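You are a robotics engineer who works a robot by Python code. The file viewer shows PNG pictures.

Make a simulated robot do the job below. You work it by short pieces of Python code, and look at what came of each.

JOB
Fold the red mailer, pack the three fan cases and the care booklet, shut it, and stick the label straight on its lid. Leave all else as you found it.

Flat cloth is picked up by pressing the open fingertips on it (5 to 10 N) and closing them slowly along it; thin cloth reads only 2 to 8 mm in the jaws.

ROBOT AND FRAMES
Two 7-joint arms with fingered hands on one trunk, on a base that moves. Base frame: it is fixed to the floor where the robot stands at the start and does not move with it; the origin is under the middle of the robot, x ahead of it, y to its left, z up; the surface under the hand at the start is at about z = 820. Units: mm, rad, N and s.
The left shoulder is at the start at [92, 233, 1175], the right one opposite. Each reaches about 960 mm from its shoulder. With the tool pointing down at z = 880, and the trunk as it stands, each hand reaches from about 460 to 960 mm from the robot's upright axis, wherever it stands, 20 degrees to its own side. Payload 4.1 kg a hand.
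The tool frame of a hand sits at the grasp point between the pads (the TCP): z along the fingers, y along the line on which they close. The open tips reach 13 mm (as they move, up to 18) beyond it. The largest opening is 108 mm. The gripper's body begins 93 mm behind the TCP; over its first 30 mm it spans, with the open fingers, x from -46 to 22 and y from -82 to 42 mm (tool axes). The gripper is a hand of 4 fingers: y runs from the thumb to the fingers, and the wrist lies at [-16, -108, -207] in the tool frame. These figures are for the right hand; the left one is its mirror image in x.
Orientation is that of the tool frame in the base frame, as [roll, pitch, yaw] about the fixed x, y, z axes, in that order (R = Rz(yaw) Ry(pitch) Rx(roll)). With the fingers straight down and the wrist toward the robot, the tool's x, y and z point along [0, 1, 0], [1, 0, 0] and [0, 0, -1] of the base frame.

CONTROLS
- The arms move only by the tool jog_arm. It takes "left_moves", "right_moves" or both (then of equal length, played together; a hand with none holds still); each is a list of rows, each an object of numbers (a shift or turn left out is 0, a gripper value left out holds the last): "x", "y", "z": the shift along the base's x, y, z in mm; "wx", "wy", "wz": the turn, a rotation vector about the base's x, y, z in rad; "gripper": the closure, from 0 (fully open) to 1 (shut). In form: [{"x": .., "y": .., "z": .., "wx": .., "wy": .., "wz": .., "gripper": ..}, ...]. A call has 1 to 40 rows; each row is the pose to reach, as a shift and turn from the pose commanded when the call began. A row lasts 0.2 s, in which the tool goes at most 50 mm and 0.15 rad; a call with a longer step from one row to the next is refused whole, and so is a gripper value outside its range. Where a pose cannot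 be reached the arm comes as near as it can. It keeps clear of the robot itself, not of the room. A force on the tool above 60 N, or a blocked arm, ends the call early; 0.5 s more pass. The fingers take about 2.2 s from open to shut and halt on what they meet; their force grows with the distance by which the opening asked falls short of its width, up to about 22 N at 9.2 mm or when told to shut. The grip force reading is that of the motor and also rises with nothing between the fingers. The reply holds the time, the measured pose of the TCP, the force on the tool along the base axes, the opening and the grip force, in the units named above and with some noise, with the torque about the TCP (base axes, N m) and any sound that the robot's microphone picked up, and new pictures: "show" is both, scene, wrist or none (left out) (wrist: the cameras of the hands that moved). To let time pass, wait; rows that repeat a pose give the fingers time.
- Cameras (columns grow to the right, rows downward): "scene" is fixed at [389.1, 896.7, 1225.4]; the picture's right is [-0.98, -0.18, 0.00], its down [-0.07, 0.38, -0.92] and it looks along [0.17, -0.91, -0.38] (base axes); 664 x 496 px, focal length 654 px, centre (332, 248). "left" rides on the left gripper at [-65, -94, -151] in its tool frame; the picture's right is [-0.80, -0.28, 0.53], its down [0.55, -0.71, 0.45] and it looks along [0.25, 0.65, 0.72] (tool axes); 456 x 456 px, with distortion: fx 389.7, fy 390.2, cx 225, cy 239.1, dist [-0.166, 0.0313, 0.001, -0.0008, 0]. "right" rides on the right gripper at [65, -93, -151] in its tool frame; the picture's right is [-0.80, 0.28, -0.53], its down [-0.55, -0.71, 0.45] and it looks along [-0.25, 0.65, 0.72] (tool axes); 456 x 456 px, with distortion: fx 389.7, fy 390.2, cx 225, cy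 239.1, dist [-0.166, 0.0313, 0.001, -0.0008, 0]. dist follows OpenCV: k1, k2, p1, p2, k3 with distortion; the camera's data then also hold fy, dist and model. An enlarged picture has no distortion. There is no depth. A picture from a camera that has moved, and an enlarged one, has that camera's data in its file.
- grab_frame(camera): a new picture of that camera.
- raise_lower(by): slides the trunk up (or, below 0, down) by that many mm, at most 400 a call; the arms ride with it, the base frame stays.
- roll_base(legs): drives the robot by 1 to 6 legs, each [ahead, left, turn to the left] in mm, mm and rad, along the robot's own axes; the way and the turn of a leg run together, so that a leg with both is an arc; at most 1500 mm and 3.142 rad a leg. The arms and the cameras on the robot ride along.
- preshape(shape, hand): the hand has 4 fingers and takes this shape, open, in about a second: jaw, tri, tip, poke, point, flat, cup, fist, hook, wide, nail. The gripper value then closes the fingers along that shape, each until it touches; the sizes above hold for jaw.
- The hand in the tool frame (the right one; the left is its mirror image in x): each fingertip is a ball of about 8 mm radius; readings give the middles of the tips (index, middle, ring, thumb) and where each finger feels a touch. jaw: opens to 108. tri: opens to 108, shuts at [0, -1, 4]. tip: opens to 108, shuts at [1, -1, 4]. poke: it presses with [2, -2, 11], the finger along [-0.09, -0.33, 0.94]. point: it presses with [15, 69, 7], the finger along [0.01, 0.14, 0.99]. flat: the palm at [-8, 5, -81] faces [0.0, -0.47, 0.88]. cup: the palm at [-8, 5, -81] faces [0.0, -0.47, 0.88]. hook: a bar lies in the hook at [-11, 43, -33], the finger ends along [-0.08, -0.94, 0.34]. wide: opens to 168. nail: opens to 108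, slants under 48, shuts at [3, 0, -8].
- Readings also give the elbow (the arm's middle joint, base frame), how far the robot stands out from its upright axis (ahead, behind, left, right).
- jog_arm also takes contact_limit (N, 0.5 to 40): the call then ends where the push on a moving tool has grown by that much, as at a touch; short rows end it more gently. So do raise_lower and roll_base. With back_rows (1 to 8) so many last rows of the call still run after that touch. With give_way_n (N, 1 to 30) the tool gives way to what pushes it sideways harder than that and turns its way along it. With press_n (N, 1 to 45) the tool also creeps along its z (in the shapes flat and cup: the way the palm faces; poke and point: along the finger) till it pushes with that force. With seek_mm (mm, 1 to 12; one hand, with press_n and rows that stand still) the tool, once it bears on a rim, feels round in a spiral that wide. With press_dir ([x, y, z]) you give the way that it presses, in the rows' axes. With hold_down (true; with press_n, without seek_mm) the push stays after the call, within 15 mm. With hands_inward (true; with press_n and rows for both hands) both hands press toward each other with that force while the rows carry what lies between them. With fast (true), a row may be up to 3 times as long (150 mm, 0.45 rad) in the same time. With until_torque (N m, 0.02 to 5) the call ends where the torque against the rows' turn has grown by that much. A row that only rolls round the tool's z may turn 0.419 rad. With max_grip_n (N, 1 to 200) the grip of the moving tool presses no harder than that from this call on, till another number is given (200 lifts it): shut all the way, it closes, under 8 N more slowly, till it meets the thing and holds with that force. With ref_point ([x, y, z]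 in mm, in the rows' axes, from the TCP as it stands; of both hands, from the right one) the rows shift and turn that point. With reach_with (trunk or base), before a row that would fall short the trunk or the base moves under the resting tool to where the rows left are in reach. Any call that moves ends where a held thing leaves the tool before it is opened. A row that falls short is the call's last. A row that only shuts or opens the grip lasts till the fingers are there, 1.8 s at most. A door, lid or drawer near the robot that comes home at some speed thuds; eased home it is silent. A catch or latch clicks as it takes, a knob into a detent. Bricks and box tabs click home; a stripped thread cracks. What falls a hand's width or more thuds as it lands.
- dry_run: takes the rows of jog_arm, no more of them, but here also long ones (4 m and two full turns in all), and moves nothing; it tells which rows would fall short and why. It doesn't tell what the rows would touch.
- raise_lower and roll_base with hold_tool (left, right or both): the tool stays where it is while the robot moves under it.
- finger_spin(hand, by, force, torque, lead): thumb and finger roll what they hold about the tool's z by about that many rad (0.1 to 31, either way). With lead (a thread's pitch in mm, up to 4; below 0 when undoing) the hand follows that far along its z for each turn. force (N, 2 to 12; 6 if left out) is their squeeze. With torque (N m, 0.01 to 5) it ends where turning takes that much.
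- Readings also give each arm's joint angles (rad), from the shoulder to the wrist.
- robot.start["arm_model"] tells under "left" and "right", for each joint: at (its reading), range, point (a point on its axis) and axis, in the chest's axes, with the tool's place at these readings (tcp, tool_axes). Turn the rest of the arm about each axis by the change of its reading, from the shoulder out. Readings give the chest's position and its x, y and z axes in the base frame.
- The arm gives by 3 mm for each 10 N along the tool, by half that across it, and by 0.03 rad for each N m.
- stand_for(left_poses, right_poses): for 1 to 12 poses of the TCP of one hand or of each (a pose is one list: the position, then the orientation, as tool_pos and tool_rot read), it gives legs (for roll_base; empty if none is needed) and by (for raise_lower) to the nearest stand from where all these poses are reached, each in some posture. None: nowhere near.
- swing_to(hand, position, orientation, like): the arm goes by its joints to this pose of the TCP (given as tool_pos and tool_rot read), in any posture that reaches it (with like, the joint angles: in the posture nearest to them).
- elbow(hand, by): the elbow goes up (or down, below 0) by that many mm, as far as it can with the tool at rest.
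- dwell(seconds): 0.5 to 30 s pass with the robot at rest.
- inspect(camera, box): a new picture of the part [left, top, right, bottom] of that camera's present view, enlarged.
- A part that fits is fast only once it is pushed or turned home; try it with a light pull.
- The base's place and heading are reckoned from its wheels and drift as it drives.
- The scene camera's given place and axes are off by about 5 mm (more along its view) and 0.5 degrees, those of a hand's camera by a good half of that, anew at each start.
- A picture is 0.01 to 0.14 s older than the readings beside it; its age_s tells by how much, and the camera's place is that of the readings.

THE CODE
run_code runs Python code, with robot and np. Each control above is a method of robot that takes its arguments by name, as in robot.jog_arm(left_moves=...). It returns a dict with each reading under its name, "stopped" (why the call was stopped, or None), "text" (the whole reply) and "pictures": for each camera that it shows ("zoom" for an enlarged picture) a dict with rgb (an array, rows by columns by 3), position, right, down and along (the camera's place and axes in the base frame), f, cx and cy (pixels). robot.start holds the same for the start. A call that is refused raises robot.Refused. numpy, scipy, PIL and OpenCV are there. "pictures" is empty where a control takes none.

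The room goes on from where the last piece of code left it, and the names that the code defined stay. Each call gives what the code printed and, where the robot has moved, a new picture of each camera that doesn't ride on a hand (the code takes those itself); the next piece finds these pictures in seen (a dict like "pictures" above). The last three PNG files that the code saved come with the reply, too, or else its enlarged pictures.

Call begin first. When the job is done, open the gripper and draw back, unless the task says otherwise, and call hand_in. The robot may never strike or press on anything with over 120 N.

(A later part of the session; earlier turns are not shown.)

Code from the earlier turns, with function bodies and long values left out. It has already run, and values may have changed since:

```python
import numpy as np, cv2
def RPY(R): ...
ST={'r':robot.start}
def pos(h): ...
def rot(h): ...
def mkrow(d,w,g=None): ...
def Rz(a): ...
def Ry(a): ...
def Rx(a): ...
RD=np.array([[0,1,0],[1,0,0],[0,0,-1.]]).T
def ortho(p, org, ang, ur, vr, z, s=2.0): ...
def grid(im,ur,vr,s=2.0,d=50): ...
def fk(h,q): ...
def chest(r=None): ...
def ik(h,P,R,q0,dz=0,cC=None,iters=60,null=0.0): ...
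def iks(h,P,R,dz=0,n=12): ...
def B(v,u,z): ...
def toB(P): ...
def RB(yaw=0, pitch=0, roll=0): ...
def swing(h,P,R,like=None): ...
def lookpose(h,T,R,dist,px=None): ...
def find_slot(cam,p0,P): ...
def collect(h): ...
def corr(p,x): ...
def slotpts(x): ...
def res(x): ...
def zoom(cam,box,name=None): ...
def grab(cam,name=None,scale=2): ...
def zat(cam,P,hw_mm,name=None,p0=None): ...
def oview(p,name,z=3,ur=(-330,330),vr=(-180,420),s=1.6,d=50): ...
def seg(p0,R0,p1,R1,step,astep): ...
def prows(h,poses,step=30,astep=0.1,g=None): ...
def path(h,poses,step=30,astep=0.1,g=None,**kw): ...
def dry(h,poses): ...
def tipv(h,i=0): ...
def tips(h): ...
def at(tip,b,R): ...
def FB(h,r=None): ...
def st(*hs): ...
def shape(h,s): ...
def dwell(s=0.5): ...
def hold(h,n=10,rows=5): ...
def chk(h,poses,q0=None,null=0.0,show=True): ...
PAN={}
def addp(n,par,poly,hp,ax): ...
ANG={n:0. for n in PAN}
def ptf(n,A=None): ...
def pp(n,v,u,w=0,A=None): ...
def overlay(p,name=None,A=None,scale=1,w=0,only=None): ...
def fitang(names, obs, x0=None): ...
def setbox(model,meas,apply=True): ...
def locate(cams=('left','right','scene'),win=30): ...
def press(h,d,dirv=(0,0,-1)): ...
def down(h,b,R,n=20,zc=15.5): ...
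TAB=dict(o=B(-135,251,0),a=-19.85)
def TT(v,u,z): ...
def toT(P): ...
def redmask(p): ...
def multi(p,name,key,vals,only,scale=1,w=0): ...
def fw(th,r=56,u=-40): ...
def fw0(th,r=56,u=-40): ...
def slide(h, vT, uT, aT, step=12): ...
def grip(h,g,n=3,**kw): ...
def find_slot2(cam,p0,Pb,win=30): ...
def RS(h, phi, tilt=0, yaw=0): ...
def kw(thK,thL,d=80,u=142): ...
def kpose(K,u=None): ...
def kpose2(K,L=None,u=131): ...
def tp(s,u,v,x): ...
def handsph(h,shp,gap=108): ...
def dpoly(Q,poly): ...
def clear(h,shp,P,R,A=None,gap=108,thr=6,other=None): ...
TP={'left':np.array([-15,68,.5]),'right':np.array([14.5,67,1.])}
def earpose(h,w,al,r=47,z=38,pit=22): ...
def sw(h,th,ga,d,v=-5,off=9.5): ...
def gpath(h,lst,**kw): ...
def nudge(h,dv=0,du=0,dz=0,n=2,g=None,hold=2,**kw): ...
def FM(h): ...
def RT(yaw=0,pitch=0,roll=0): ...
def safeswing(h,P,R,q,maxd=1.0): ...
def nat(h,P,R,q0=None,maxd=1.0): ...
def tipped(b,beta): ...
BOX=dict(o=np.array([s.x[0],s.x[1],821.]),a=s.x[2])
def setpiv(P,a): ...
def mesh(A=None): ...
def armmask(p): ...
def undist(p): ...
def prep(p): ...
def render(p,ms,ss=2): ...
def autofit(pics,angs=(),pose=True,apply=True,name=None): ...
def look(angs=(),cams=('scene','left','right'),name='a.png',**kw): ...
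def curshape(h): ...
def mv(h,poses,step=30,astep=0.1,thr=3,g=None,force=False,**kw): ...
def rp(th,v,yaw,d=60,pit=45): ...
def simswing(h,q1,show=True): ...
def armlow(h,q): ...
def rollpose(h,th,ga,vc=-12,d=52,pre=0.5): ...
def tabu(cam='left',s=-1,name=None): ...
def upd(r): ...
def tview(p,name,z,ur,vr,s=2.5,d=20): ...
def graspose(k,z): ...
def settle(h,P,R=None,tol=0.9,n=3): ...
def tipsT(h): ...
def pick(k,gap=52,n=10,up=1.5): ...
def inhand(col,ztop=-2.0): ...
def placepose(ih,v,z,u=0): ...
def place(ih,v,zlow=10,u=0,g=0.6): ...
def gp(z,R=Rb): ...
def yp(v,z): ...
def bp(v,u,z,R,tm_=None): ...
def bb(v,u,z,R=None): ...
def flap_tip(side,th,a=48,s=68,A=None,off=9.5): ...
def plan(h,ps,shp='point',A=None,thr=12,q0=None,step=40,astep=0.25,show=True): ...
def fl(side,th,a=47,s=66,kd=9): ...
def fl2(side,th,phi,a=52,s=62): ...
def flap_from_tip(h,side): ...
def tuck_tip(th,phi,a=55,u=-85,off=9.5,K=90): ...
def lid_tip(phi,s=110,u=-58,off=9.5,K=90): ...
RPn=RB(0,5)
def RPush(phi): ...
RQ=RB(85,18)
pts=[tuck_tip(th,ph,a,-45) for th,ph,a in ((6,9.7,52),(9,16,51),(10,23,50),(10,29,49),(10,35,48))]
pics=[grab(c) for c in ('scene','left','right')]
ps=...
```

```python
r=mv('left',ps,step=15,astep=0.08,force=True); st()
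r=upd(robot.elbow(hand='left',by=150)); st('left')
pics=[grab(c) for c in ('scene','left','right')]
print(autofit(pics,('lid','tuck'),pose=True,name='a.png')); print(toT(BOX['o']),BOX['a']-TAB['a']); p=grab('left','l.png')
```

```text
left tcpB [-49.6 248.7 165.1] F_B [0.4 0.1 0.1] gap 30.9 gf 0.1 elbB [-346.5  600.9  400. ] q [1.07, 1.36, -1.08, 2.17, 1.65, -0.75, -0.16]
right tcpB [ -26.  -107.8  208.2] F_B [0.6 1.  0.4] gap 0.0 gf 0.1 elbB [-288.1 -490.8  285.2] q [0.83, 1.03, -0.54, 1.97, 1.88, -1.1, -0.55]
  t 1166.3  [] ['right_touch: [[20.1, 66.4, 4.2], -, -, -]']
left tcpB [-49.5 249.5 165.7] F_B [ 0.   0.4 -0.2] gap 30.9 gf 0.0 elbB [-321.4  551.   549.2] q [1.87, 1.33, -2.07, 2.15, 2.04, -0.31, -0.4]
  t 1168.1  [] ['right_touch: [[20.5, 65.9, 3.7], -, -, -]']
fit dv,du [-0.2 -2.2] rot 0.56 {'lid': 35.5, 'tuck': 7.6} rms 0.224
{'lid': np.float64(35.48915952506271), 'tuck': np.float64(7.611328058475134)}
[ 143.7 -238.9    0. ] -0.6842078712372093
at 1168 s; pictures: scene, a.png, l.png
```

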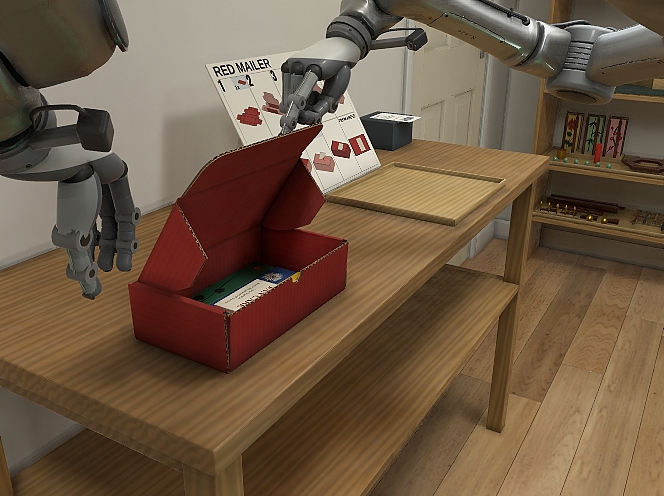

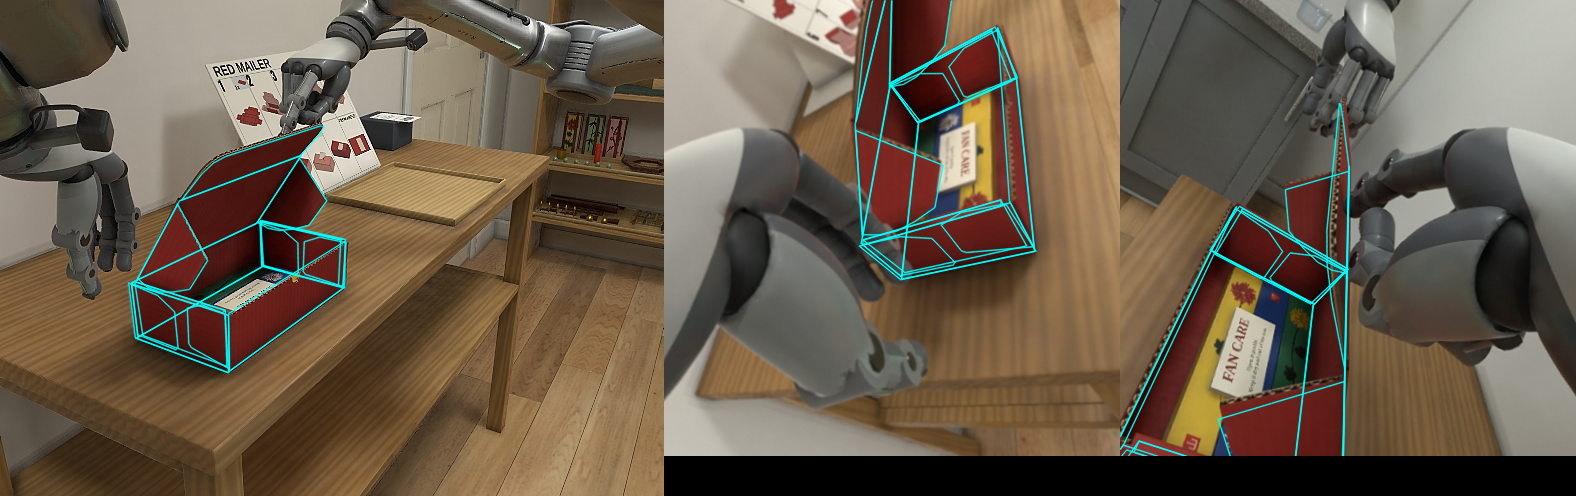

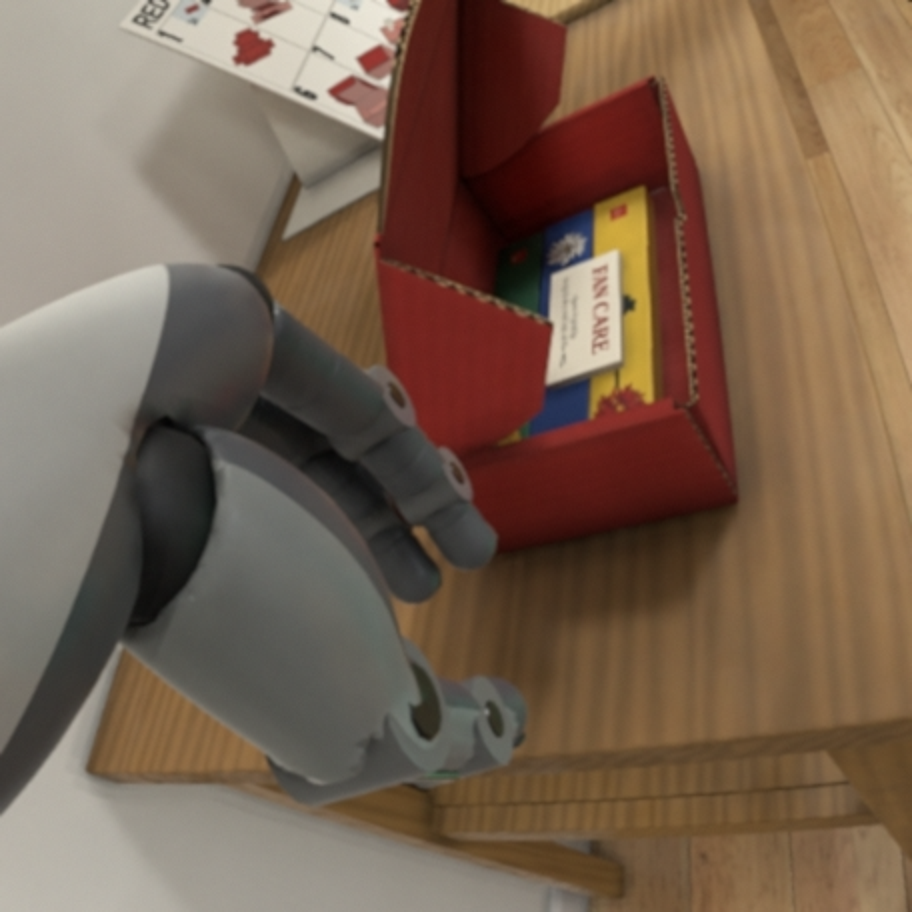

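```python
RQ=rot('right')
pts=[tuck_tip(8,ph,a,-43) for ph,a in ((42,46),(50,44),(58,42),(66,40),(74,38),(80,37),(85,36))]
ps=[at(TP['right'],x,RQ) for x in pts]
print(dry('right',ps).split('\n')[0]); q=chk('right',ps[-1:]); print(armlow('right',q),clear('right','point',*ps[-1],{'lid':85,'tuck':8},100,8))
r=path('right',ps+[ps[-1]]*2,step=6,contact_limit=4); st('right'); print(tips('right')[0],FM('right'))
ANG.update(lid=85,tuck=8)
pics=[grab(c) for c in ('scene','left','right')]
print(autofit(pics,('lid','tuck'),pose=True,name='a.png')); print(toT(BOX['o']),BOX['a']-TAB['a'])
```

```text
every row is in reach
  [0.55, 1.04, -0.63, 2.11, 1.72, -0.91, -0.65] err 0.0 m 0.4 elb [-356.4 -500.2  226.3] wr [ -95.5 -276.2  236.6]
(152, 142) tuck:i2=-1
right tcpB [ -96.5 -109.7   74.8] F_B [-0.3  1.4  1.6] gap 0.1 gf 0.0 elbB [-360.6 -503.5  225.2] q [0.55, 1.04, -0.62, 2.12, 1.71, -0.92, -0.64]
  t 1175.0  [] ['right_touch: [[15.0, 66.2, 5.1], -, -, -]']
[-105.6  -44.7   95.5] [-0.3  0.3  1.5]
fit dv,du [-2.9  0.6] rot 0.25 {'lid': 83.9, 'tuck': 3.8} rms 0.186
{'lid': np.float64(83.93876853759693), 'tuck': np.float64(3.841164076294433)}
[ 140.8 -238.2    0. ] -0.4344407405413442
at 1175 s; pictures: scene, a.png
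```

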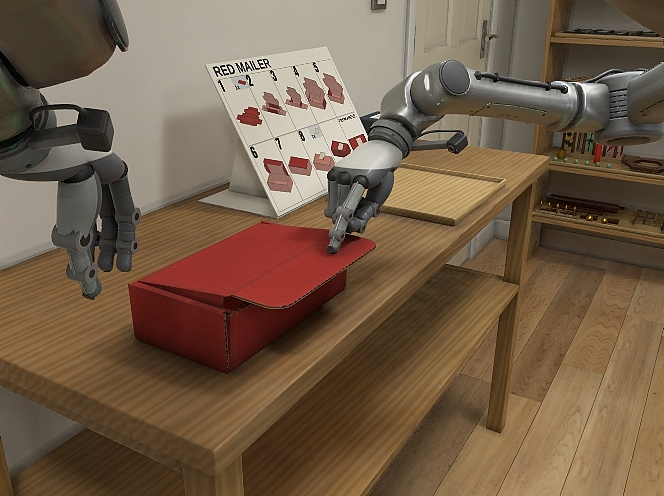

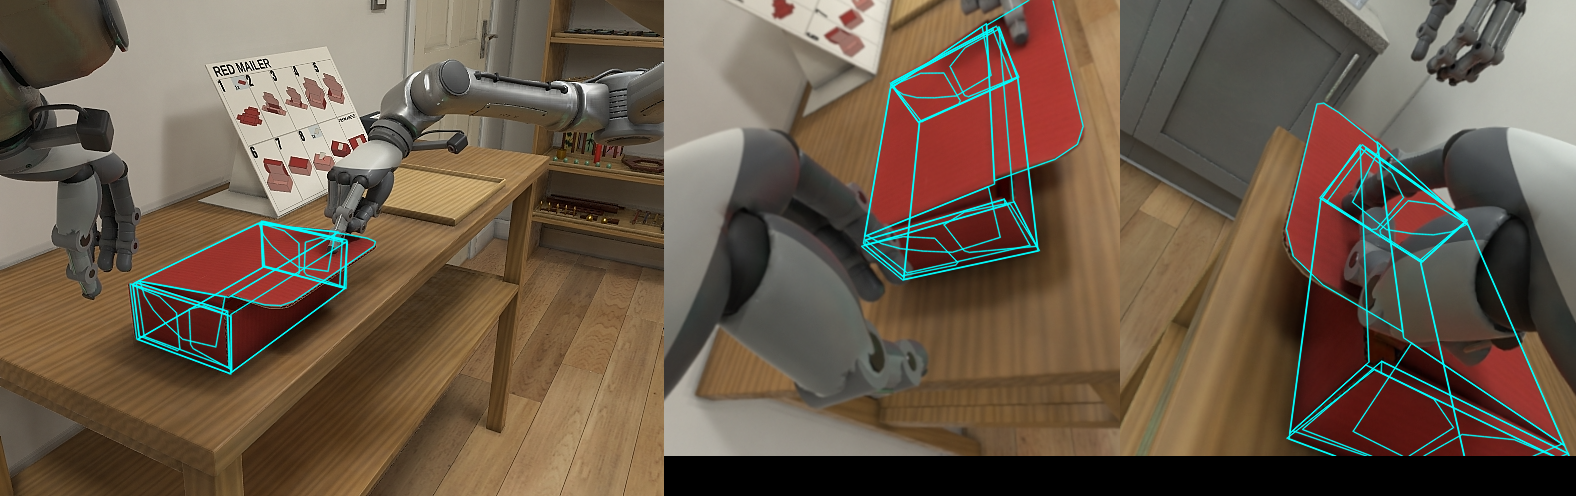

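```python
r=shape('left','point'); TP['left']=tipv('left',0); print(TP['left'])
RHold=RB(-70,3)
psL=[at(TP['left'],(10,120,170),RHold),at(TP['left'],(61,-15,130),RHold),at(TP['left'],(61,-15,95),RHold)]
q=plan('left',psL)
def RL_(lean,yaw=85,pit=18): return Rz(BOX['a'])@Ry(-lean)@Rz(yaw)@Ry(-pit)@RD
def e_wall(th,D=144.5):
    # lid elevation with the tuck's inner face on the front wall's outer top edge
    best=None
    for e in np.arange(0,40,0.1):
        R_,t=ptf('tuck',{'K':90,'lid':90-e,'tuck':th}); q_=(np.array([71.7-D,0,75.5])-t)@R_
        if q_[2]>=1.5: return e,q_[0]-284.3
q=None
for th in (10,25,40,55,70,80,90,97):
    e,x=e_wall(th); b=tuck_tip(th,90-e,56,-35); ln=np.clip((th-e-10)*0.6,0,35); P,R=at(TP['right'],b,RL_(ln))
    q,er,m,pts=ik('right',P,R,q if q is not None else np.array(ST['r']['right_joint angles']),null=0.0)
    print(th,round(e,1),round(x,1),b.round(0),round(ln),np.round(q,2).tolist(),round(er,1),armlow('right',q),clear('right','point',P,R,{'lid':90-e,'tuck':th},100,8))
```

```text
[-15.3  70.6  -1. ]
  [-21.0, 221.0, 166.0] [1.85, 1.22, -2.02, 2.06, 2.07, -0.34, -0.4] e 0.1 m 0.45 low (321, 785) 
  [0.0, 191.0, 165.0] [1.82, 1.13, -1.95, 1.97, 2.11, -0.39, -0.42] e 0.0 m 0.54 low (315, 758) 
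  [13.0, 158.0, 155.0] [1.83, 1.03, -1.97, 1.92, 2.09, -0.34, -0.36] e 0.0 m 0.59 low (300, 724) 
  [26.0, 124.0, 145.0] [1.83, 0.93, -1.99, 1.87, 2.07, -0.3, -0.3] e 0.0 m 0.58 low (288, 689) 
  [39.0, 90.0, 135.0] [1.83, 0.83, -1.99, 1.8, 2.07, -0.28, -0.26] e 0.0 m 0.57 low (278, 655) 
  [51.0, 56.0, 125.0] [1.82, 0.74, -1.98, 1.72, 2.07, -0.27, -0.23] e 0.0 m 0.58 low (268, 621) 
  [51.0, 56.0, 90.0] [1.78, 0.7, -2.02, 1.7, 2.04, -0.21, -0.23] e 0.0 m 0.54 low (233, 606) lid:i2=8
every row is in reach
10 1.2 5.7 [-124.  -35.   79.] 0 [0.5, 1.03, -0.65, 2.16, 1.66, -0.9, -0.64] 0.0 (137, 138) tuck:i2=-1 tuck:r2=6 tuck:r1=6
25 1.9 6.7 [-123.  -35.   66.] 8 [0.45, 1.03, -0.65, 2.2, 1.54, -0.82, -0.7] 0.0 (128, 137) F:r1=4 F:r2=4 tuck:i2=-1 tuck:r2=1 tuck:r1=1
40 2.8 8.2 [-118.  -35.   56.] 16 [0.39, 1.02, -0.66, 2.23, 1.41, -0.73, -0.76] 0.0 (119, 132) F:r1=-0 F:r2=-0 F:r0=4 tuck:r1=-3 tuck:r2=-3 tuck:i2=-1 eFR:r1=5 eFR:r2=5 oR:r1=8 oR:r2=8
55 4.2 11.2 [-110.  -35.   48.] 24 [0.34, 1.0, -0.66, 2.23, 1.29, -0.66, -0.84] 0.0 (109, 129) F:r1=-5 F:r2=-5 F:r0=-1 lid:r1=5 lid:r0=5 lid:r2=7 tuck:r1=-6 tuck:r2=-6 tuck:r0=-1 eFR:r1=1 eFR:r2=1 oR:r1=5 oR:r2=5 sR:r1=5 sR:r2=5 iR:r1=4 iR:r2=4
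70 6.8 17.1 [-100.  -35.   46.] 32 [0.3, 0.98, -0.66, 2.23, 1.2, -0.6, -0.91] 0.0 (102, 127) F:r1=-9 F:r2=-9 F:r0=-1 lid:r1=2 lid:r0=2 lid:r2=6 tuck:r1=-9 tuck:r2=-9 tuck:r0=-5 eFR:r1=-1 eFR:r2=-1 dR:r1=8 dR:r2=8 oR:r1=2 oR:r2=2 sR:r1=0 sR:r2=0 iR:r1=-1 iR:r2=-1
80 10.6 26.2 [-94. -35.  52.] 35 [0.3, 0.97, -0.65, 2.24, 1.17, -0.58, -0.93] 0.3 (106, 129) F:r1=-2 F:r2=-2 F:m1=-1 lid:r1=0 lid:r0=0 lid:r2=6 tuck:r1=-11 tuck:r2=-9 tuck:r0=-7 eFR:r1=4 eFR:r2=4 eFR:m1=5 dR:r1=4 dR:r2=4 oR:r1=4 oR:r2=4 sR:r1=-0 sR:r2=-0 iR:r1=-1 iR:r2=-1
90 18.0 44.2 [-87. -35.  68.] 35 [0.33, 0.98, -0.64, 2.24, 1.19, -0.59, -0.91] 0.0 (123, 136) F:i2=2 F:m2=4 F:m1=4 lid:r0=-1 lid:r1=-1 lid:r2=5 tuck:r1=-11 tuck:r0=-9 tuck:r2=-9 dR:r1=-0 dR:r2=-0
97 26.3 64.2 [-80. -35.  87.] 35 [0.36, 1.0, -0.62, 2.25, 1.21, -0.62, -0.88] 0.0 (144, 146) F:i2=4 lid:r1=-1 lid:r0=-1 lid:r2=5 tuck:r1=-11 tuck:r2=-9 tuck:r0=-8 dR:r1=-2 dR:r2=-2
at 1177 s; pictures: scene
```

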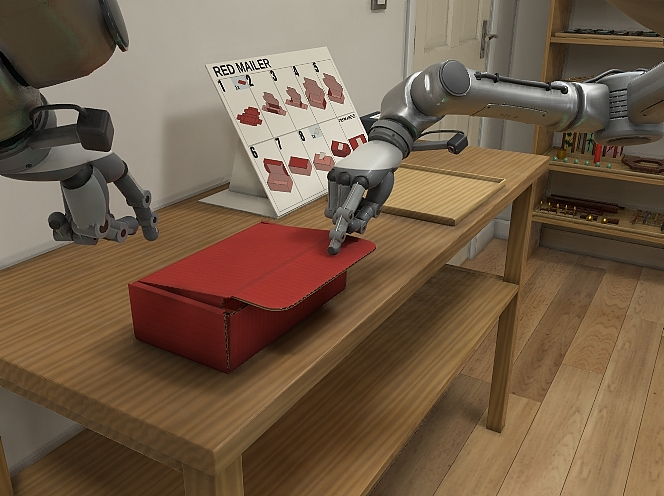

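```python
r=upd(robot.raise_lower(by=100,hold_tool='right')); st(); print(r['chest position'],tips('right')[0])
def others(h,P,R,A):
    nm,C,rs=handsph(h,'point',100); W=np.array(P)+C@R.T; Q=(W-BOX['o'])@Rz(BOX['a']); m=np.array([not n.startswith('i') for n in nm]); best=99
    for n in PAN:
        R_,t=ptf(n,A); best=min(best,(dpoly((Q-t)@R_,PAN[n]['poly'])-rs)[m].min())
    return round(min(best,(Q[:,2]-rs)[m].min()))
for yaw,pit,ln in ((60,15,25),(50,15,20),(45,20,15),(35,25,10),(25,30,0),(60,8,35),(70,5,42)):
    out=[]
    for th,e in ((10,1.2),(40,2.8),(70,6.8),(85,18),(103,30),(103,23)):
        b=tuck_tip(th,90-e,54 if th<80 else 46,-35); P,R=at(TP['right'],b,RL_(ln,yaw,pit))
        q,er,m,pts=ik('right',P,R,np.array(ST['r']['right_joint angles']),null=0.0)
        out.append((others('right',P,R,{'lid':90-e,'tuck':th}),round(q[3],2),round(q[5],2)))
    print(yaw,pit,ln,[(a,float(b),float(c)) for a,b,c in out])
```

```text
left tcpB [-43.1 252.2 264.2] F_B [-0.3  0.2 -0.1] gap 103.7 gf 0.0 elbB [-311.   557.1  646.8] q [1.88, 1.33, -2.08, 2.14, 2.05, -0.31, -0.41]
right tcpB [ -93.8 -111.7   73.7] F_B [-1.1 -0.5  1.4] gap 0.2 gf 0.2 elbB [-370.5 -485.3  278.8] q [0.46, 0.94, -0.71, 1.98, 1.66, -0.86, -0.83]
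  t 1178.9  [] ['right_touch: [[14.6, 66.1, 6.1], -, -, -]']
[79.2, 418.8, 1299.1] [-102.   -45.4   95.5]
60 15 25 [(14, 2.22, -0.51), (16, 2.16, -0.47), (7, 2.1, -0.45), (5, 2.15, -0.51), (2, 2.17, -0.55), (-1, 2.14, -0.52)]
50 15 20 [(16, 2.24, -0.59), (19, 2.18, -0.54), (12, 2.12, -0.52), (11, 2.18, -0.59), (9, 2.2, -0.64), (6, 2.16, -0.6)]
45 20 15 [(13, 2.23, -0.56), (17, 2.16, -0.51), (13, 2.11, -0.49), (12, 2.17, -0.56), (10, 2.19, -0.61), (8, 2.15, -0.58)]
35 25 10 [(13, 2.22, -0.54), (18, 2.15, -0.49), (19, 2.1, -0.48), (19, 2.16, -0.56), (18, 2.19, -0.62), (17, 2.15, -0.58)]
25 30 0 [(16, 2.24, -0.65), (23, 2.17, -0.59), (27, 2.12, -0.58), (27, 2.18, -0.67), (27, 2.21, -0.74), (22, 2.17, -0.69)]
60 8 35 [(18, 2.24, -0.54), (25, 2.17, -0.49), (15, 2.12, -0.47), (13, 2.17, -0.54), (10, 2.19, -0.59), (6, 2.16, -0.55)]
70 5 42 [(19, 2.25, -0.55), (26, 2.18, -0.5), (16, 2.13, -0.48), (14, 2.18, -0.55), (10, 2.2, -0.59), (6, 2.17, -0.56)]
at 1179 s; pictures: scene
```

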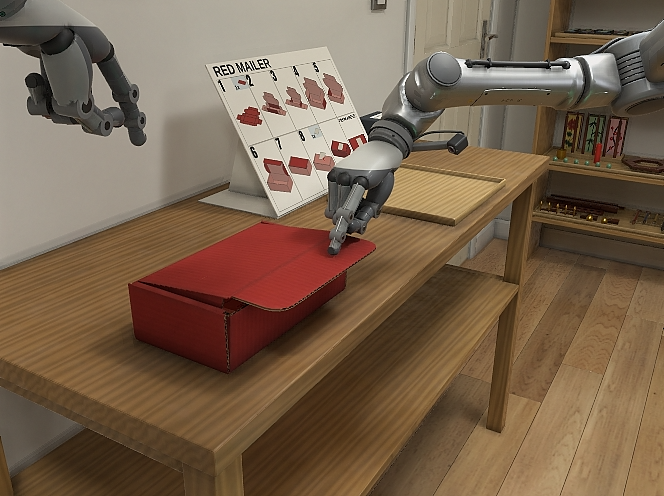

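```python
r=upd(robot.elbow(hand='left',by=-110)); st('left')
pics=[grab(c) for c in ('scene','right')]
print(autofit(pics,('lid','tuck'),pose=True)); print(toT(BOX['o']),BOX['a']-TAB['a'])
RHold=RB(-70,3)
psL=[at(TP['left'],(30,100,200),RHold),at(TP['left'],(62,-20,130),RHold),at(TP['left'],(62,-20,100),RHold)]
q=plan('left',psL,show=False); print(np.round(q,2))
r=mv('left',psL,step=25); print(settle('left',*psL[-1])); st('left')
r=path('left',[at(TP['left'],(62,-20,78),RHold)],step=2,contact_limit=2.5); print(r['stopped'] is not None,tips('left')[0])
r=press('left',4.5); print(FM('left'),tips('left')[0],FM('right'))
p=grab('left','l.png')
```

```text
left tcpB [-43.5 252.3 263.8] F_B [ 0.  -1.2 -0.1] gap 103.7 gf 0.1 elbB [-330.   602.7  536.5] q [1.23, 1.39, -1.3, 2.17, 1.69, -0.64, -0.18]
  t 1180.4  [] ['right_touch: [[13.7, 65.6, 6.4], -, -, -]']
fit dv,du [0.7 2.1] rot 0.09 {'lid': 84.8, 'tuck': 4.4} rms 0.128
{'lid': np.float64(84.77451020297597), 'tuck': np.float64(4.383449060052805)}
[ 141.5 -236.2    0. ] -0.34727244217639
every row is in reach
[ 1.2  0.7 -1.5  1.6  1.4 -0.6 -0.1]
[-0.2 -0.5 -2. ]
left tcpB [52.3 52.  97.3] F_B [-1.   0.6 -0.1] gap 103.7 gf 0.0 elbB [-185.6  426.7  403. ] q [1.2, 0.7, -1.45, 1.62, 1.38, -0.58, -0.06]
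  t 1186.5  [] ['right_touch: [[14.9, 66.1, 7.2], -, -, -]']
True [ 61.3 -18.5  82.5]
[0.2 2.8 6.8] [ 62.8 -19.1  81.9] [ 0.4 -0.2  0.8]
at 1190 s; pictures: scene, l.png
```

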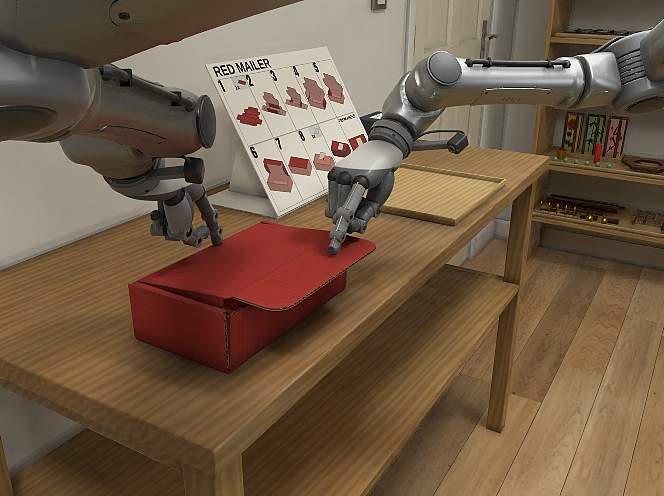

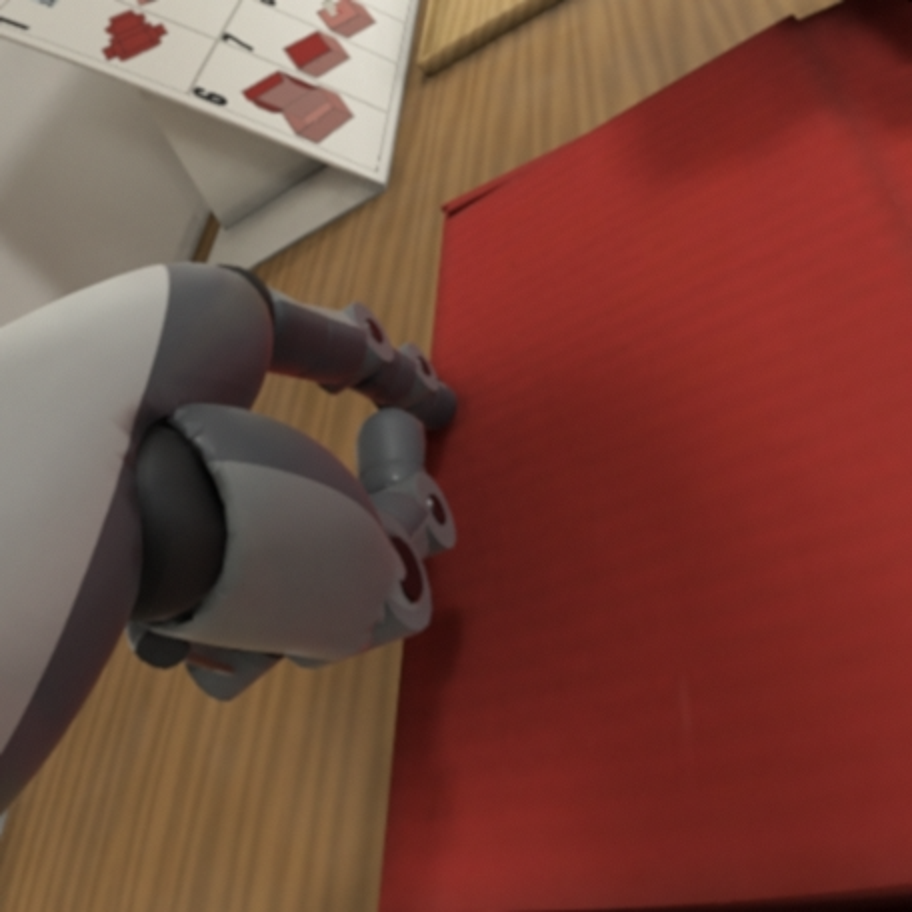

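```python
r=nudge('left',dv=-0.7,du=3,dz=-2.5,n=3,hold=3); print(FM('left'),tips('left')[0])
RE=RL_(20,40,18)
TP['right']=tipv('right',0); t=tips('right')[0]; print(t,TP['right'])
ps=[at(TP['right'],(-110,-40,96),RL_(8,62,18)),at(TP['right'],(-120,-35,95),RE)]
q=plan('right',ps,thr=6,show=False); print(np.round(q,2))
r=path('right',ps,step=6,astep=0.06); st('right'); print(tips('right')[0])
pts=[tuck_tip(th,90-e_wall(th)[0],a,-35,off=8.5) for th,a in ((5,56),(15,56),(25,56),(33,55),(40,55))]
print([x.round(0).tolist() for x in pts])
ps=[at(TP['right'],x,RE) for x in pts]
r=path('right',ps+[ps[-1]]*2,step=4,contact_limit=12); st(); print(tips('right')[0],FM('right'),FM('left'))
ANG.update(lid=87,tuck=38,F=89)
pics=[grab(c) for c in ('scene','left','right')]
print(autofit(pics,('lid','tuck'),pose=True,name='a.png')); print(toT(BOX['o']),BOX['a']-TAB['a'])
```

```text
[0.6 1.  7.9] [ 61.  -18.1  80. ]
[-102.4  -47.9   96.4] [15.  67.6 -0.3]
every row is in reach
[-0.2  0.5 -0.6  2.2  0.1 -0.5 -0.1]
right tcpB [-148.8  -87.    60. ] F_B [-0.3 -0.1  0.1] gap 103.8 gf 0.2 elbB [-630.9 -332.4  129.1] q [-0.27, 0.4, -0.53, 2.25, 0.19, -0.56, -0.22]
  t 1196.2  [] ['left_touch: [[-17.4, 68.6, 5.4], -, -, -]']
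[-119.5  -34.3   93. ]
[[-124.0, -35.0, 82.0], [-124.0, -35.0, 73.0], [-122.0, -35.0, 65.0], [-119.0, -35.0, 60.0], [-116.0, -35.0, 55.0]]
left tcpB [53.1 53.3 74.8] F_B [ 0.6 -1.7  9.1] gap 0.0 gf 0.1 elbB [-188.8  424.7  386.8] q [1.16, 0.68, -1.45, 1.58, 1.38, -0.54, -0.11]
right tcpB [-146.9  -88.5   25.5] F_B [-2.5  0.1  7.9] gap 0.1 gf 0.1 elbB [-630.6 -335.4  131.2] q [-0.28, 0.41, -0.55, 2.14, 0.22, -0.42, -0.25]
  t 1199.9  [] ['left_touch: [[-16.6, 67.8, 5.9], -, -, -]', 'right_touch: [[15.5, 67.5, 4.9], -, -, -]']
[-117.6  -34.7   61.4] [-2.8 -0.9  7.5] [ 1.  -2.   8.3]
fit dv,du [-1.6 -0.7] rot -0.75 {'lid': 88.5, 'tuck': 27.2} rms 0.161
{'lid': np.float64(88.47328693490233), 'tuck': np.float64(27.2070534309534)}
[ 139.9 -236.8    0. ] -1.0930449776245332
at 1200 s; pictures: scene, a.png
```

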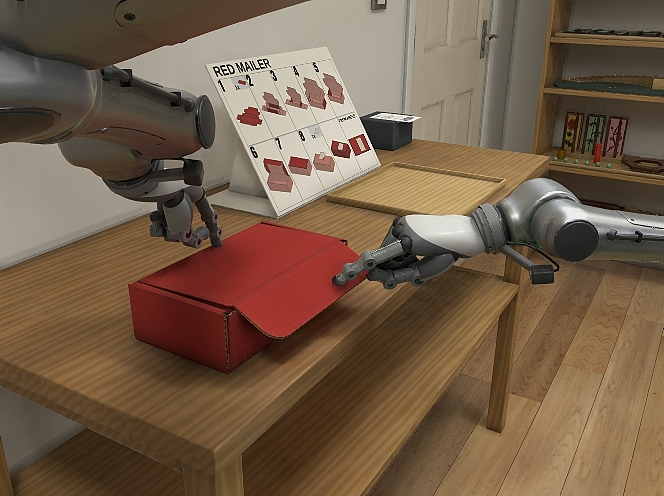

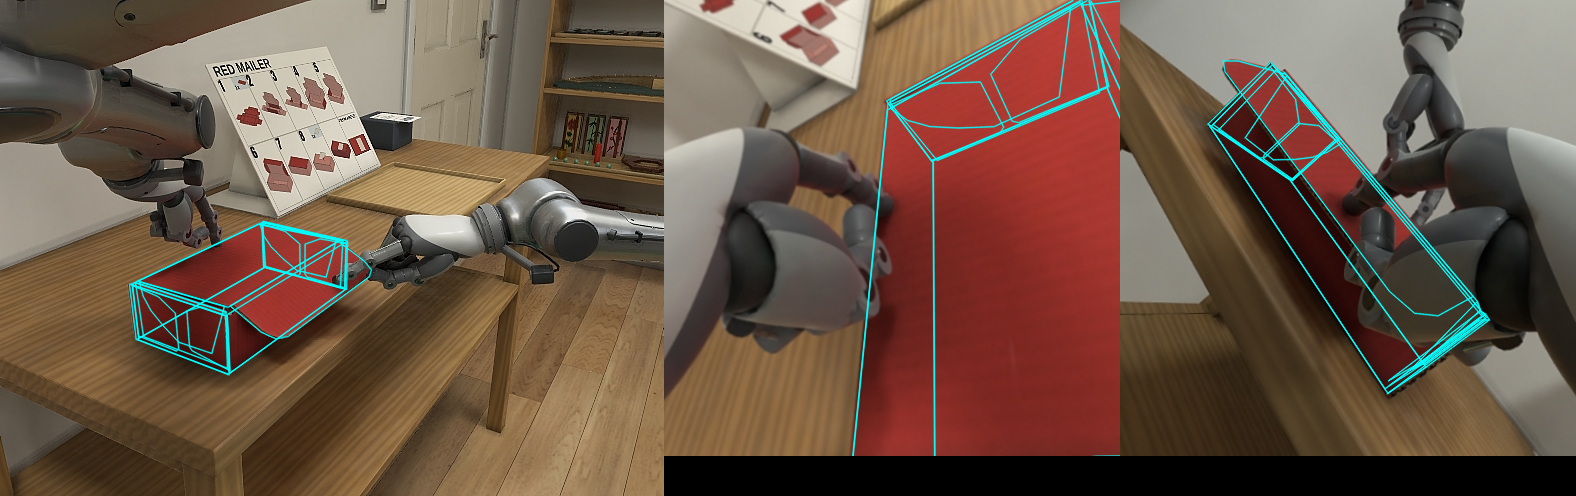

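```python
r=nudge('left',du=0.5,dz=-3,n=3,hold=3); print(FM('left'),tips('left')[0])
def tk(th,e,a,u=-35,off=8.5): return tuck_tip(th,90-e,a,u,off)
pts=[tk(th,e_wall(th)[0],a,off=6) for th,a in ((40,57),(47,57),(55,57))]
print([x.round(0).tolist() for x in pts])
ps=[at(TP['right'],x,RE) for x in pts]
r=path('right',ps+[ps[-1]]*2,step=4,contact_limit=7); st(); print(tips('right')[0],FM('right'),FM('left'))
ANG.update(lid=86,tuck=50,F=90)
pics=[grab(c) for c in ('scene','left','right')]
print(autofit(pics,('lid','tuck'),pose=True,name='a.png')); print(toT(BOX['o']),BOX['a']-TAB['a'])
zs=zat('scene',B(-80,60,60),110,'z1.png')
```

```text
[ 0.7 -1.1 11.4] [ 62.3 -13.3  81.1]
[[-116.0, -35.0, 52.0], [-113.0, -35.0, 48.0], [-108.0, -35.0, 45.0]]
left tcpB [52.  54.8 75.2] F_B [ 0.3 -1.4 11.1] gap 0.0 gf 0.0 elbB [-191.8  422.2  386.9] q [1.15, 0.68, -1.44, 1.57, 1.39, -0.53, -0.12]
right tcpB [-138.6  -88.2   10.5] F_B [-3.4  2.4  4.6] gap 103.8 gf 0.1 elbB [-618.5 -340.8  126.8] q [-0.26, 0.4, -0.56, 2.1, 0.22, -0.43, -0.25]
  t 1203.7  [] ['left_touch: [[-17.5, 68.9, 5.1], -, -, -]', 'right_touch: [[12.8, 71.7, 6.7], -, -, -]']
[-111.4  -35.    41.3] [-3.5  0.8  5.2] [ 0.6 -2.  11.1]
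fit dv,du [ 0. -2.] rot 0.08 {'lid': 88.3, 'tuck': 47.3} rms 0.207
{'lid': np.float64(88.28444496201116), 'tuck': np.float64(47.34966019509634)}
[ 139.9 -238.8    0. ] -1.009444310212043
at 1204 s; pictures: scene, a.png, z1.png
```

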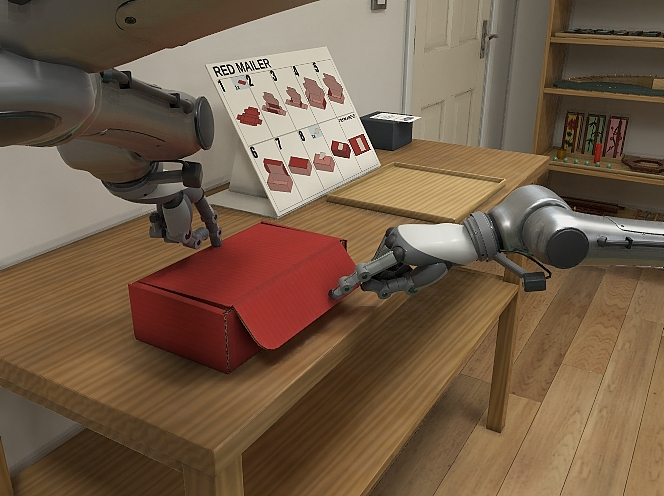

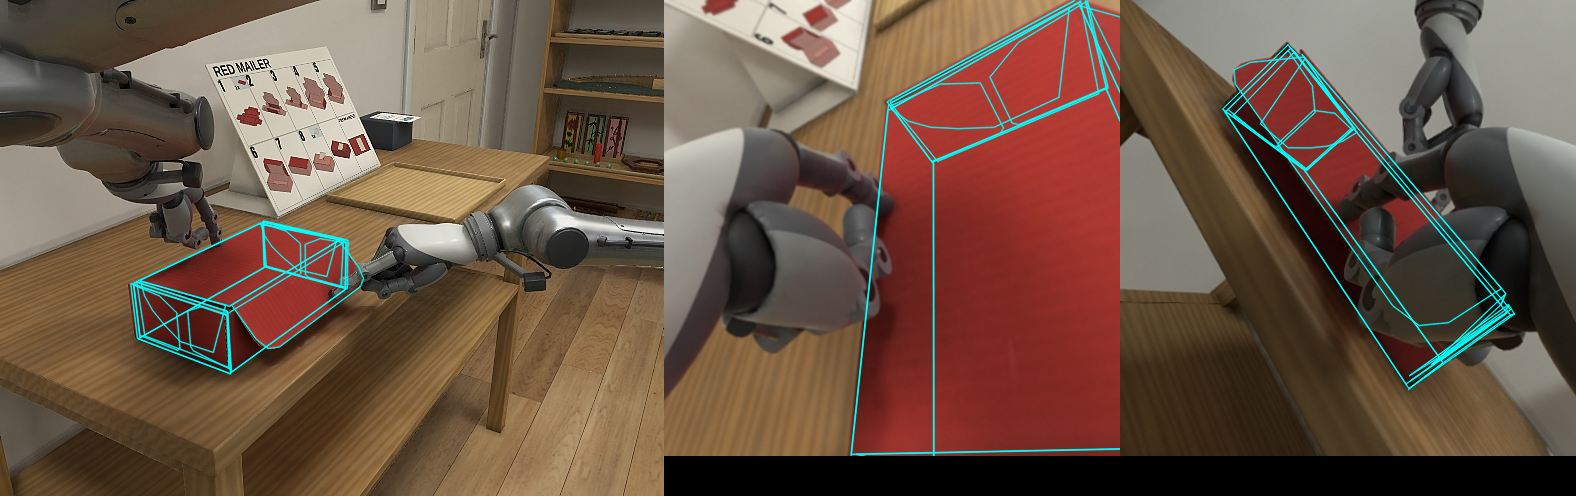

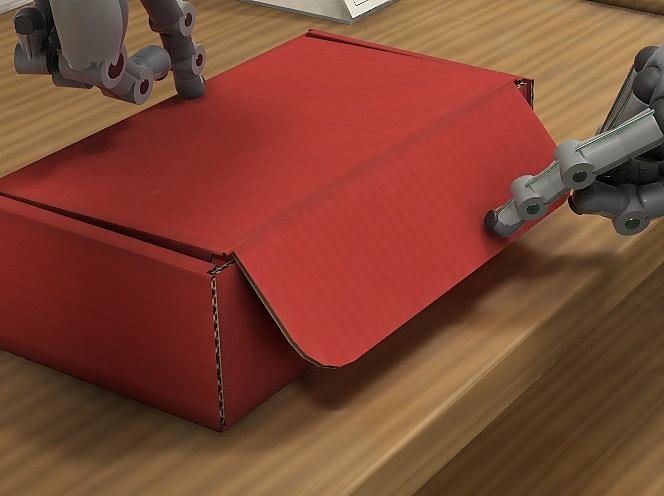

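```python
pts=[tk(th,e_wall(th)[0],a,off=7) for th,a in ((58,55),(64,55),(70,55),(76,55))]
print([x.round(0).tolist() for x in pts])
ps=[at(TP['right'],x,RE) for x in pts]
print([others('right',P,R,{'lid':85,'tuck':70}) for P,R in ps])
r=path('right',ps+[ps[-1]]*2,step=3,contact_limit=8); st(); print(tips('right')[0],FM('right'),FM('left'))
ANG.update(lid=82,tuck=72,F=90)
pics=[grab(c) for c in ('scene','left','right')]
print(autofit(pics,('lid','tuck'),pose=True,name='a.png')); print(toT(BOX['o']),BOX['a']-TAB['a'])
zs=zat('scene',B(-80,60,60),110,'z1.png')
```

```text
[[-105.0, -35.0, 46.0], [-101.0, -35.0, 45.0], [-97.0, -35.0, 46.0], [-94.0, -35.0, 48.0]]
[25, 22, 18, 16]
left tcpB [53.  58.1 74.9] F_B [ 1.5  2.4 14.4] gap 103.6 gf 0.0 elbB [-192.7  426.5  386.3] q [1.15, 0.68, -1.44, 1.57, 1.39, -0.53, -0.12]
right tcpB [-125.3  -88.    13.3] F_B [-8.3 -0.3  2. ] gap 103.8 gf 0.0 elbB [-605.2 -339.6  125.4] q [-0.22, 0.4, -0.55, 2.08, 0.23, -0.44, -0.24]
  t 1206.2  [] ['left_touch: [[-18.0, 67.9, 6.1], -, -, -]', 'right_touch: [[11.3, 75.4, 5.1], -, -, -]']
[-96.  -34.   46.3] [-7.8 -1.1  2. ] [ 1.1  2.3 13.8]
fit dv,du [4.1 2.7] rot 1.32 {'lid': 87.8, 'tuck': 60.1} rms 0.219
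{'lid': np.float64(87.8320117183761), 'tuck': np.float64(60.07295135388861)}
[ 144.  -236.1    0. ] 0.3097271472649865
at 1206 s; pictures: scene, a.png, z1.png
```

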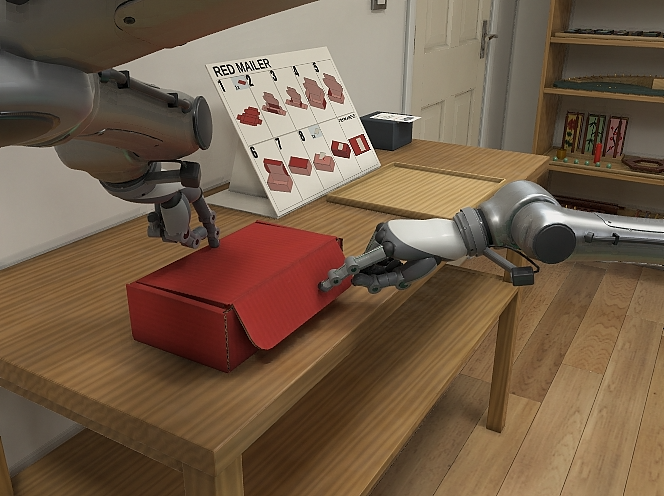

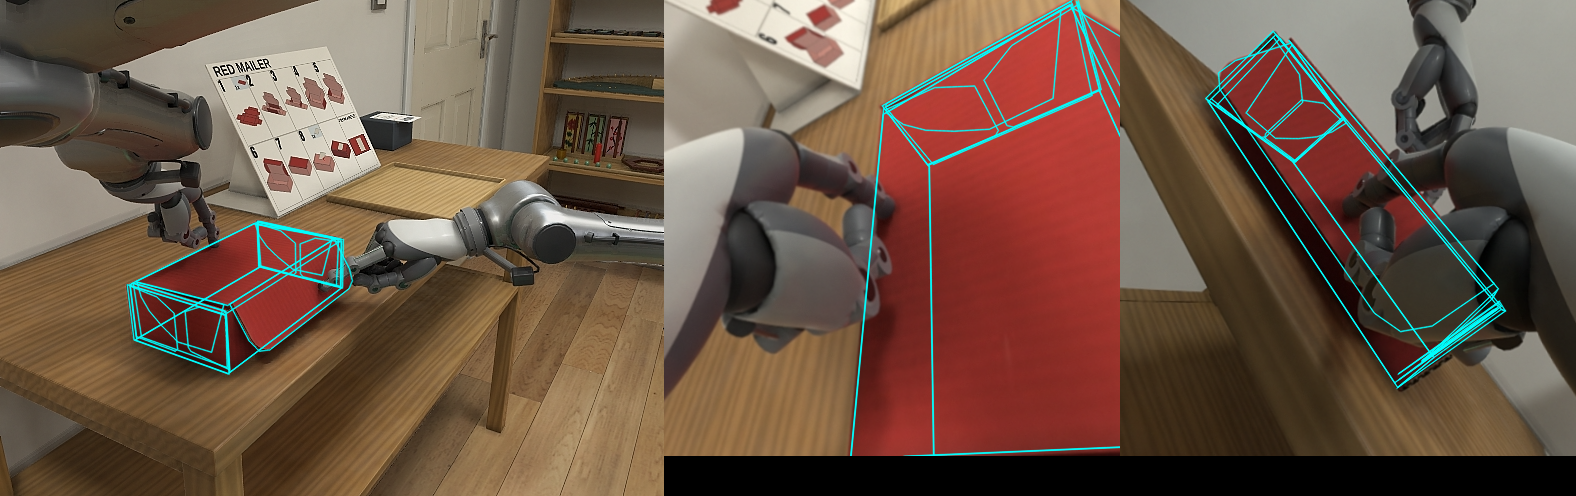

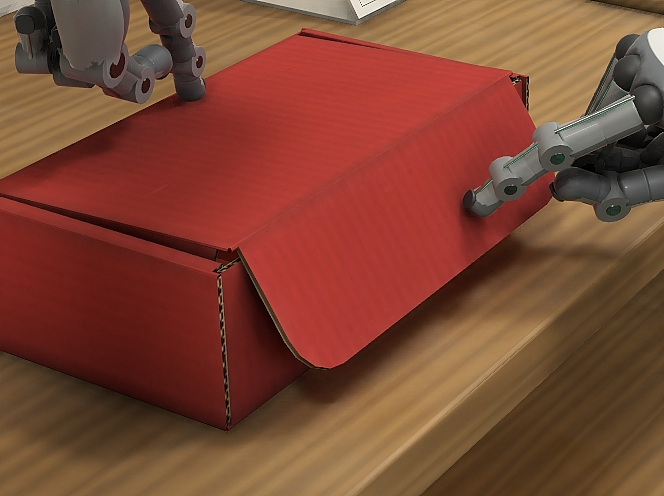

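```python
r=path('right',[at(TP['right'],x,RE) for x in ((-108,-35,53),(-125,-35,65),(-150,-35,72),(-165,-35,80))],step=5); st('right')
r=path('left',[at(TP['left'],(62,-15,88),RHold),at(TP['left'],(75,-20,110),RHold),at(TP['left'],(95,-25,110),RHold)],step=5); 
r=upd(robot.dwell(seconds=1))
ANG.update(lid=65,tuck=40,F=88)
pics=[grab(c) for c in ('scene','left','right')]
print(autofit(pics,('lid','tuck'),pose=True)); print(autofit(pics,('lid','tuck'),pose=True,name='a.png')); print(toT(BOX['o']),BOX['a']-TAB['a'])
```

```text
right tcpB [-191.   -86.3   45.7] F_B [0.2 0.4 0.3] gap 103.8 gf 0.0 elbB [-677.1 -317.1  138. ] q [-0.39, 0.4, -0.56, 2.26, 0.13, -0.49, -0.24]
  t 1210.1  [] ['left_touch: [[-17.9, 70.7, 5.1], -, -, -]']
fit dv,du [ 0.5 -0.7] rot 0.25 {'lid': 74.5, 'tuck': 32.3} rms 0.147
{'lid': np.float64(74.51377917696159), 'tuck': np.float64(32.27803743613061)}
fit dv,du [0.  0.2] rot 0.03 {'lid': 74.4, 'tuck': 32.5} rms 0.147
{'lid': np.float64(74.44319843039992), 'tuck': np.float64(32.49244717373028)}
[ 144.5 -236.6    0. ] 0.5867878301394782
at 1214 s; pictures: scene, a.png
```

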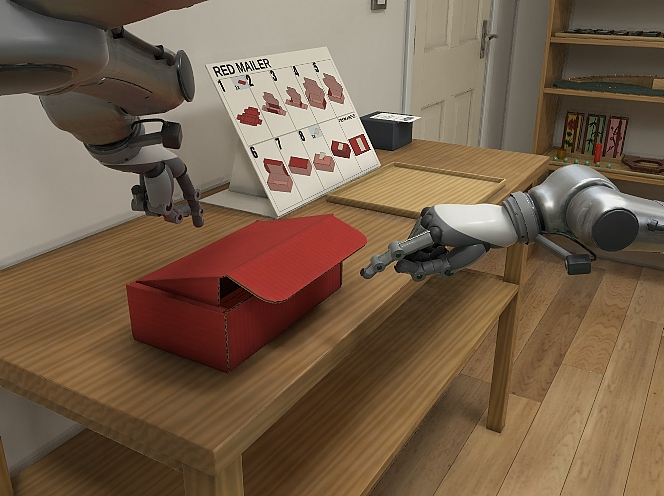

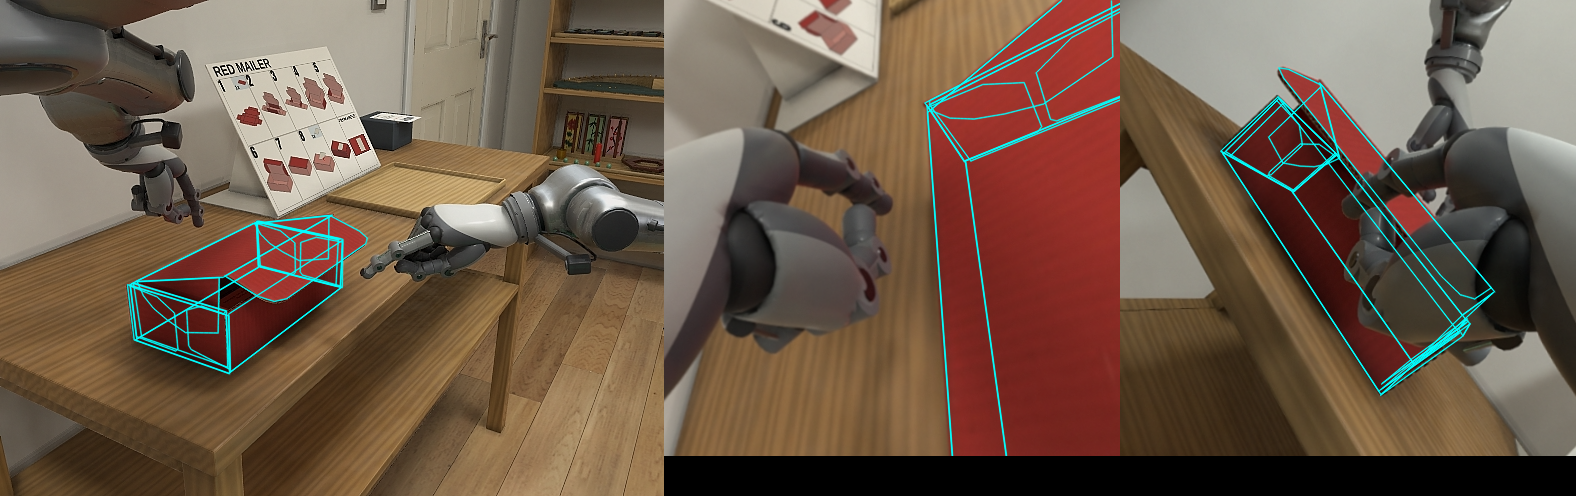

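```python
RS2=RB(-85,22)
psL=[at(TP['left'],(70,60,135),RHold),at(TP['left'],(10,150,130),RS2),at(TP['left'],(-48,133,105),RS2)]
q=plan('left',psL,thr=10)
r=mv('left',psL,step=20); print(settle('left',*at(TP['left'],(-48,128,98),RS2))); print(tips('left')[0])
p=grab('left','l.png'); zs=zat('scene',B(-48,125,85),60,'z1.png')
```

```text
[76.0, 75.0, 109.0] [1.22, 0.69, -1.4, 1.51, 1.54, -0.65, -0.24] e 0.0 m 1.0 low (255, 631) 
  [69.0, 103.0, 120.0] [1.2, 0.77, -1.39, 1.58, 1.55, -0.64, -0.25] e 0.0 m 0.93 low (264, 662) 
  [61.0, 132.0, 130.0] [1.19, 0.85, -1.37, 1.64, 1.58, -0.64, -0.28] e 0.0 m 0.87 low (274, 693) 
  [47.0, 160.0, 121.0] [1.09, 0.91, -1.28, 1.64, 1.81, -0.63, -0.61] e 0.0 m 0.87 low (256, 732) 
  [34.0, 188.0, 112.0] [0.97, 0.95, -1.13, 1.6, 2.03, -0.71, -0.96] e 0.2 m 0.83 low (245, 773) 
  [20.0, 216.0, 103.0] [0.85, 0.95, -0.98, 1.51, 2.21, -0.85, -1.25] e 0.3 m 0.65 low (241, 815) 
  [-9.0, 208.0, 90.0] [0.81, 0.99, -1.01, 1.62, 2.19, -0.77, -1.22] e 0.0 m 0.68 low (226, 802) 
  [-38.0, 199.0, 78.0] [0.78, 1.02, -1.05, 1.72, 2.15, -0.69, -1.19] e 0.0 m 0.71 low (211, 790) dL:i2=8
every row is in reach
[ 0.1 -0.1  0.5]
[-48.2 129.   95.5]
at 1220 s; pictures: scene, l.png, z1.png
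```

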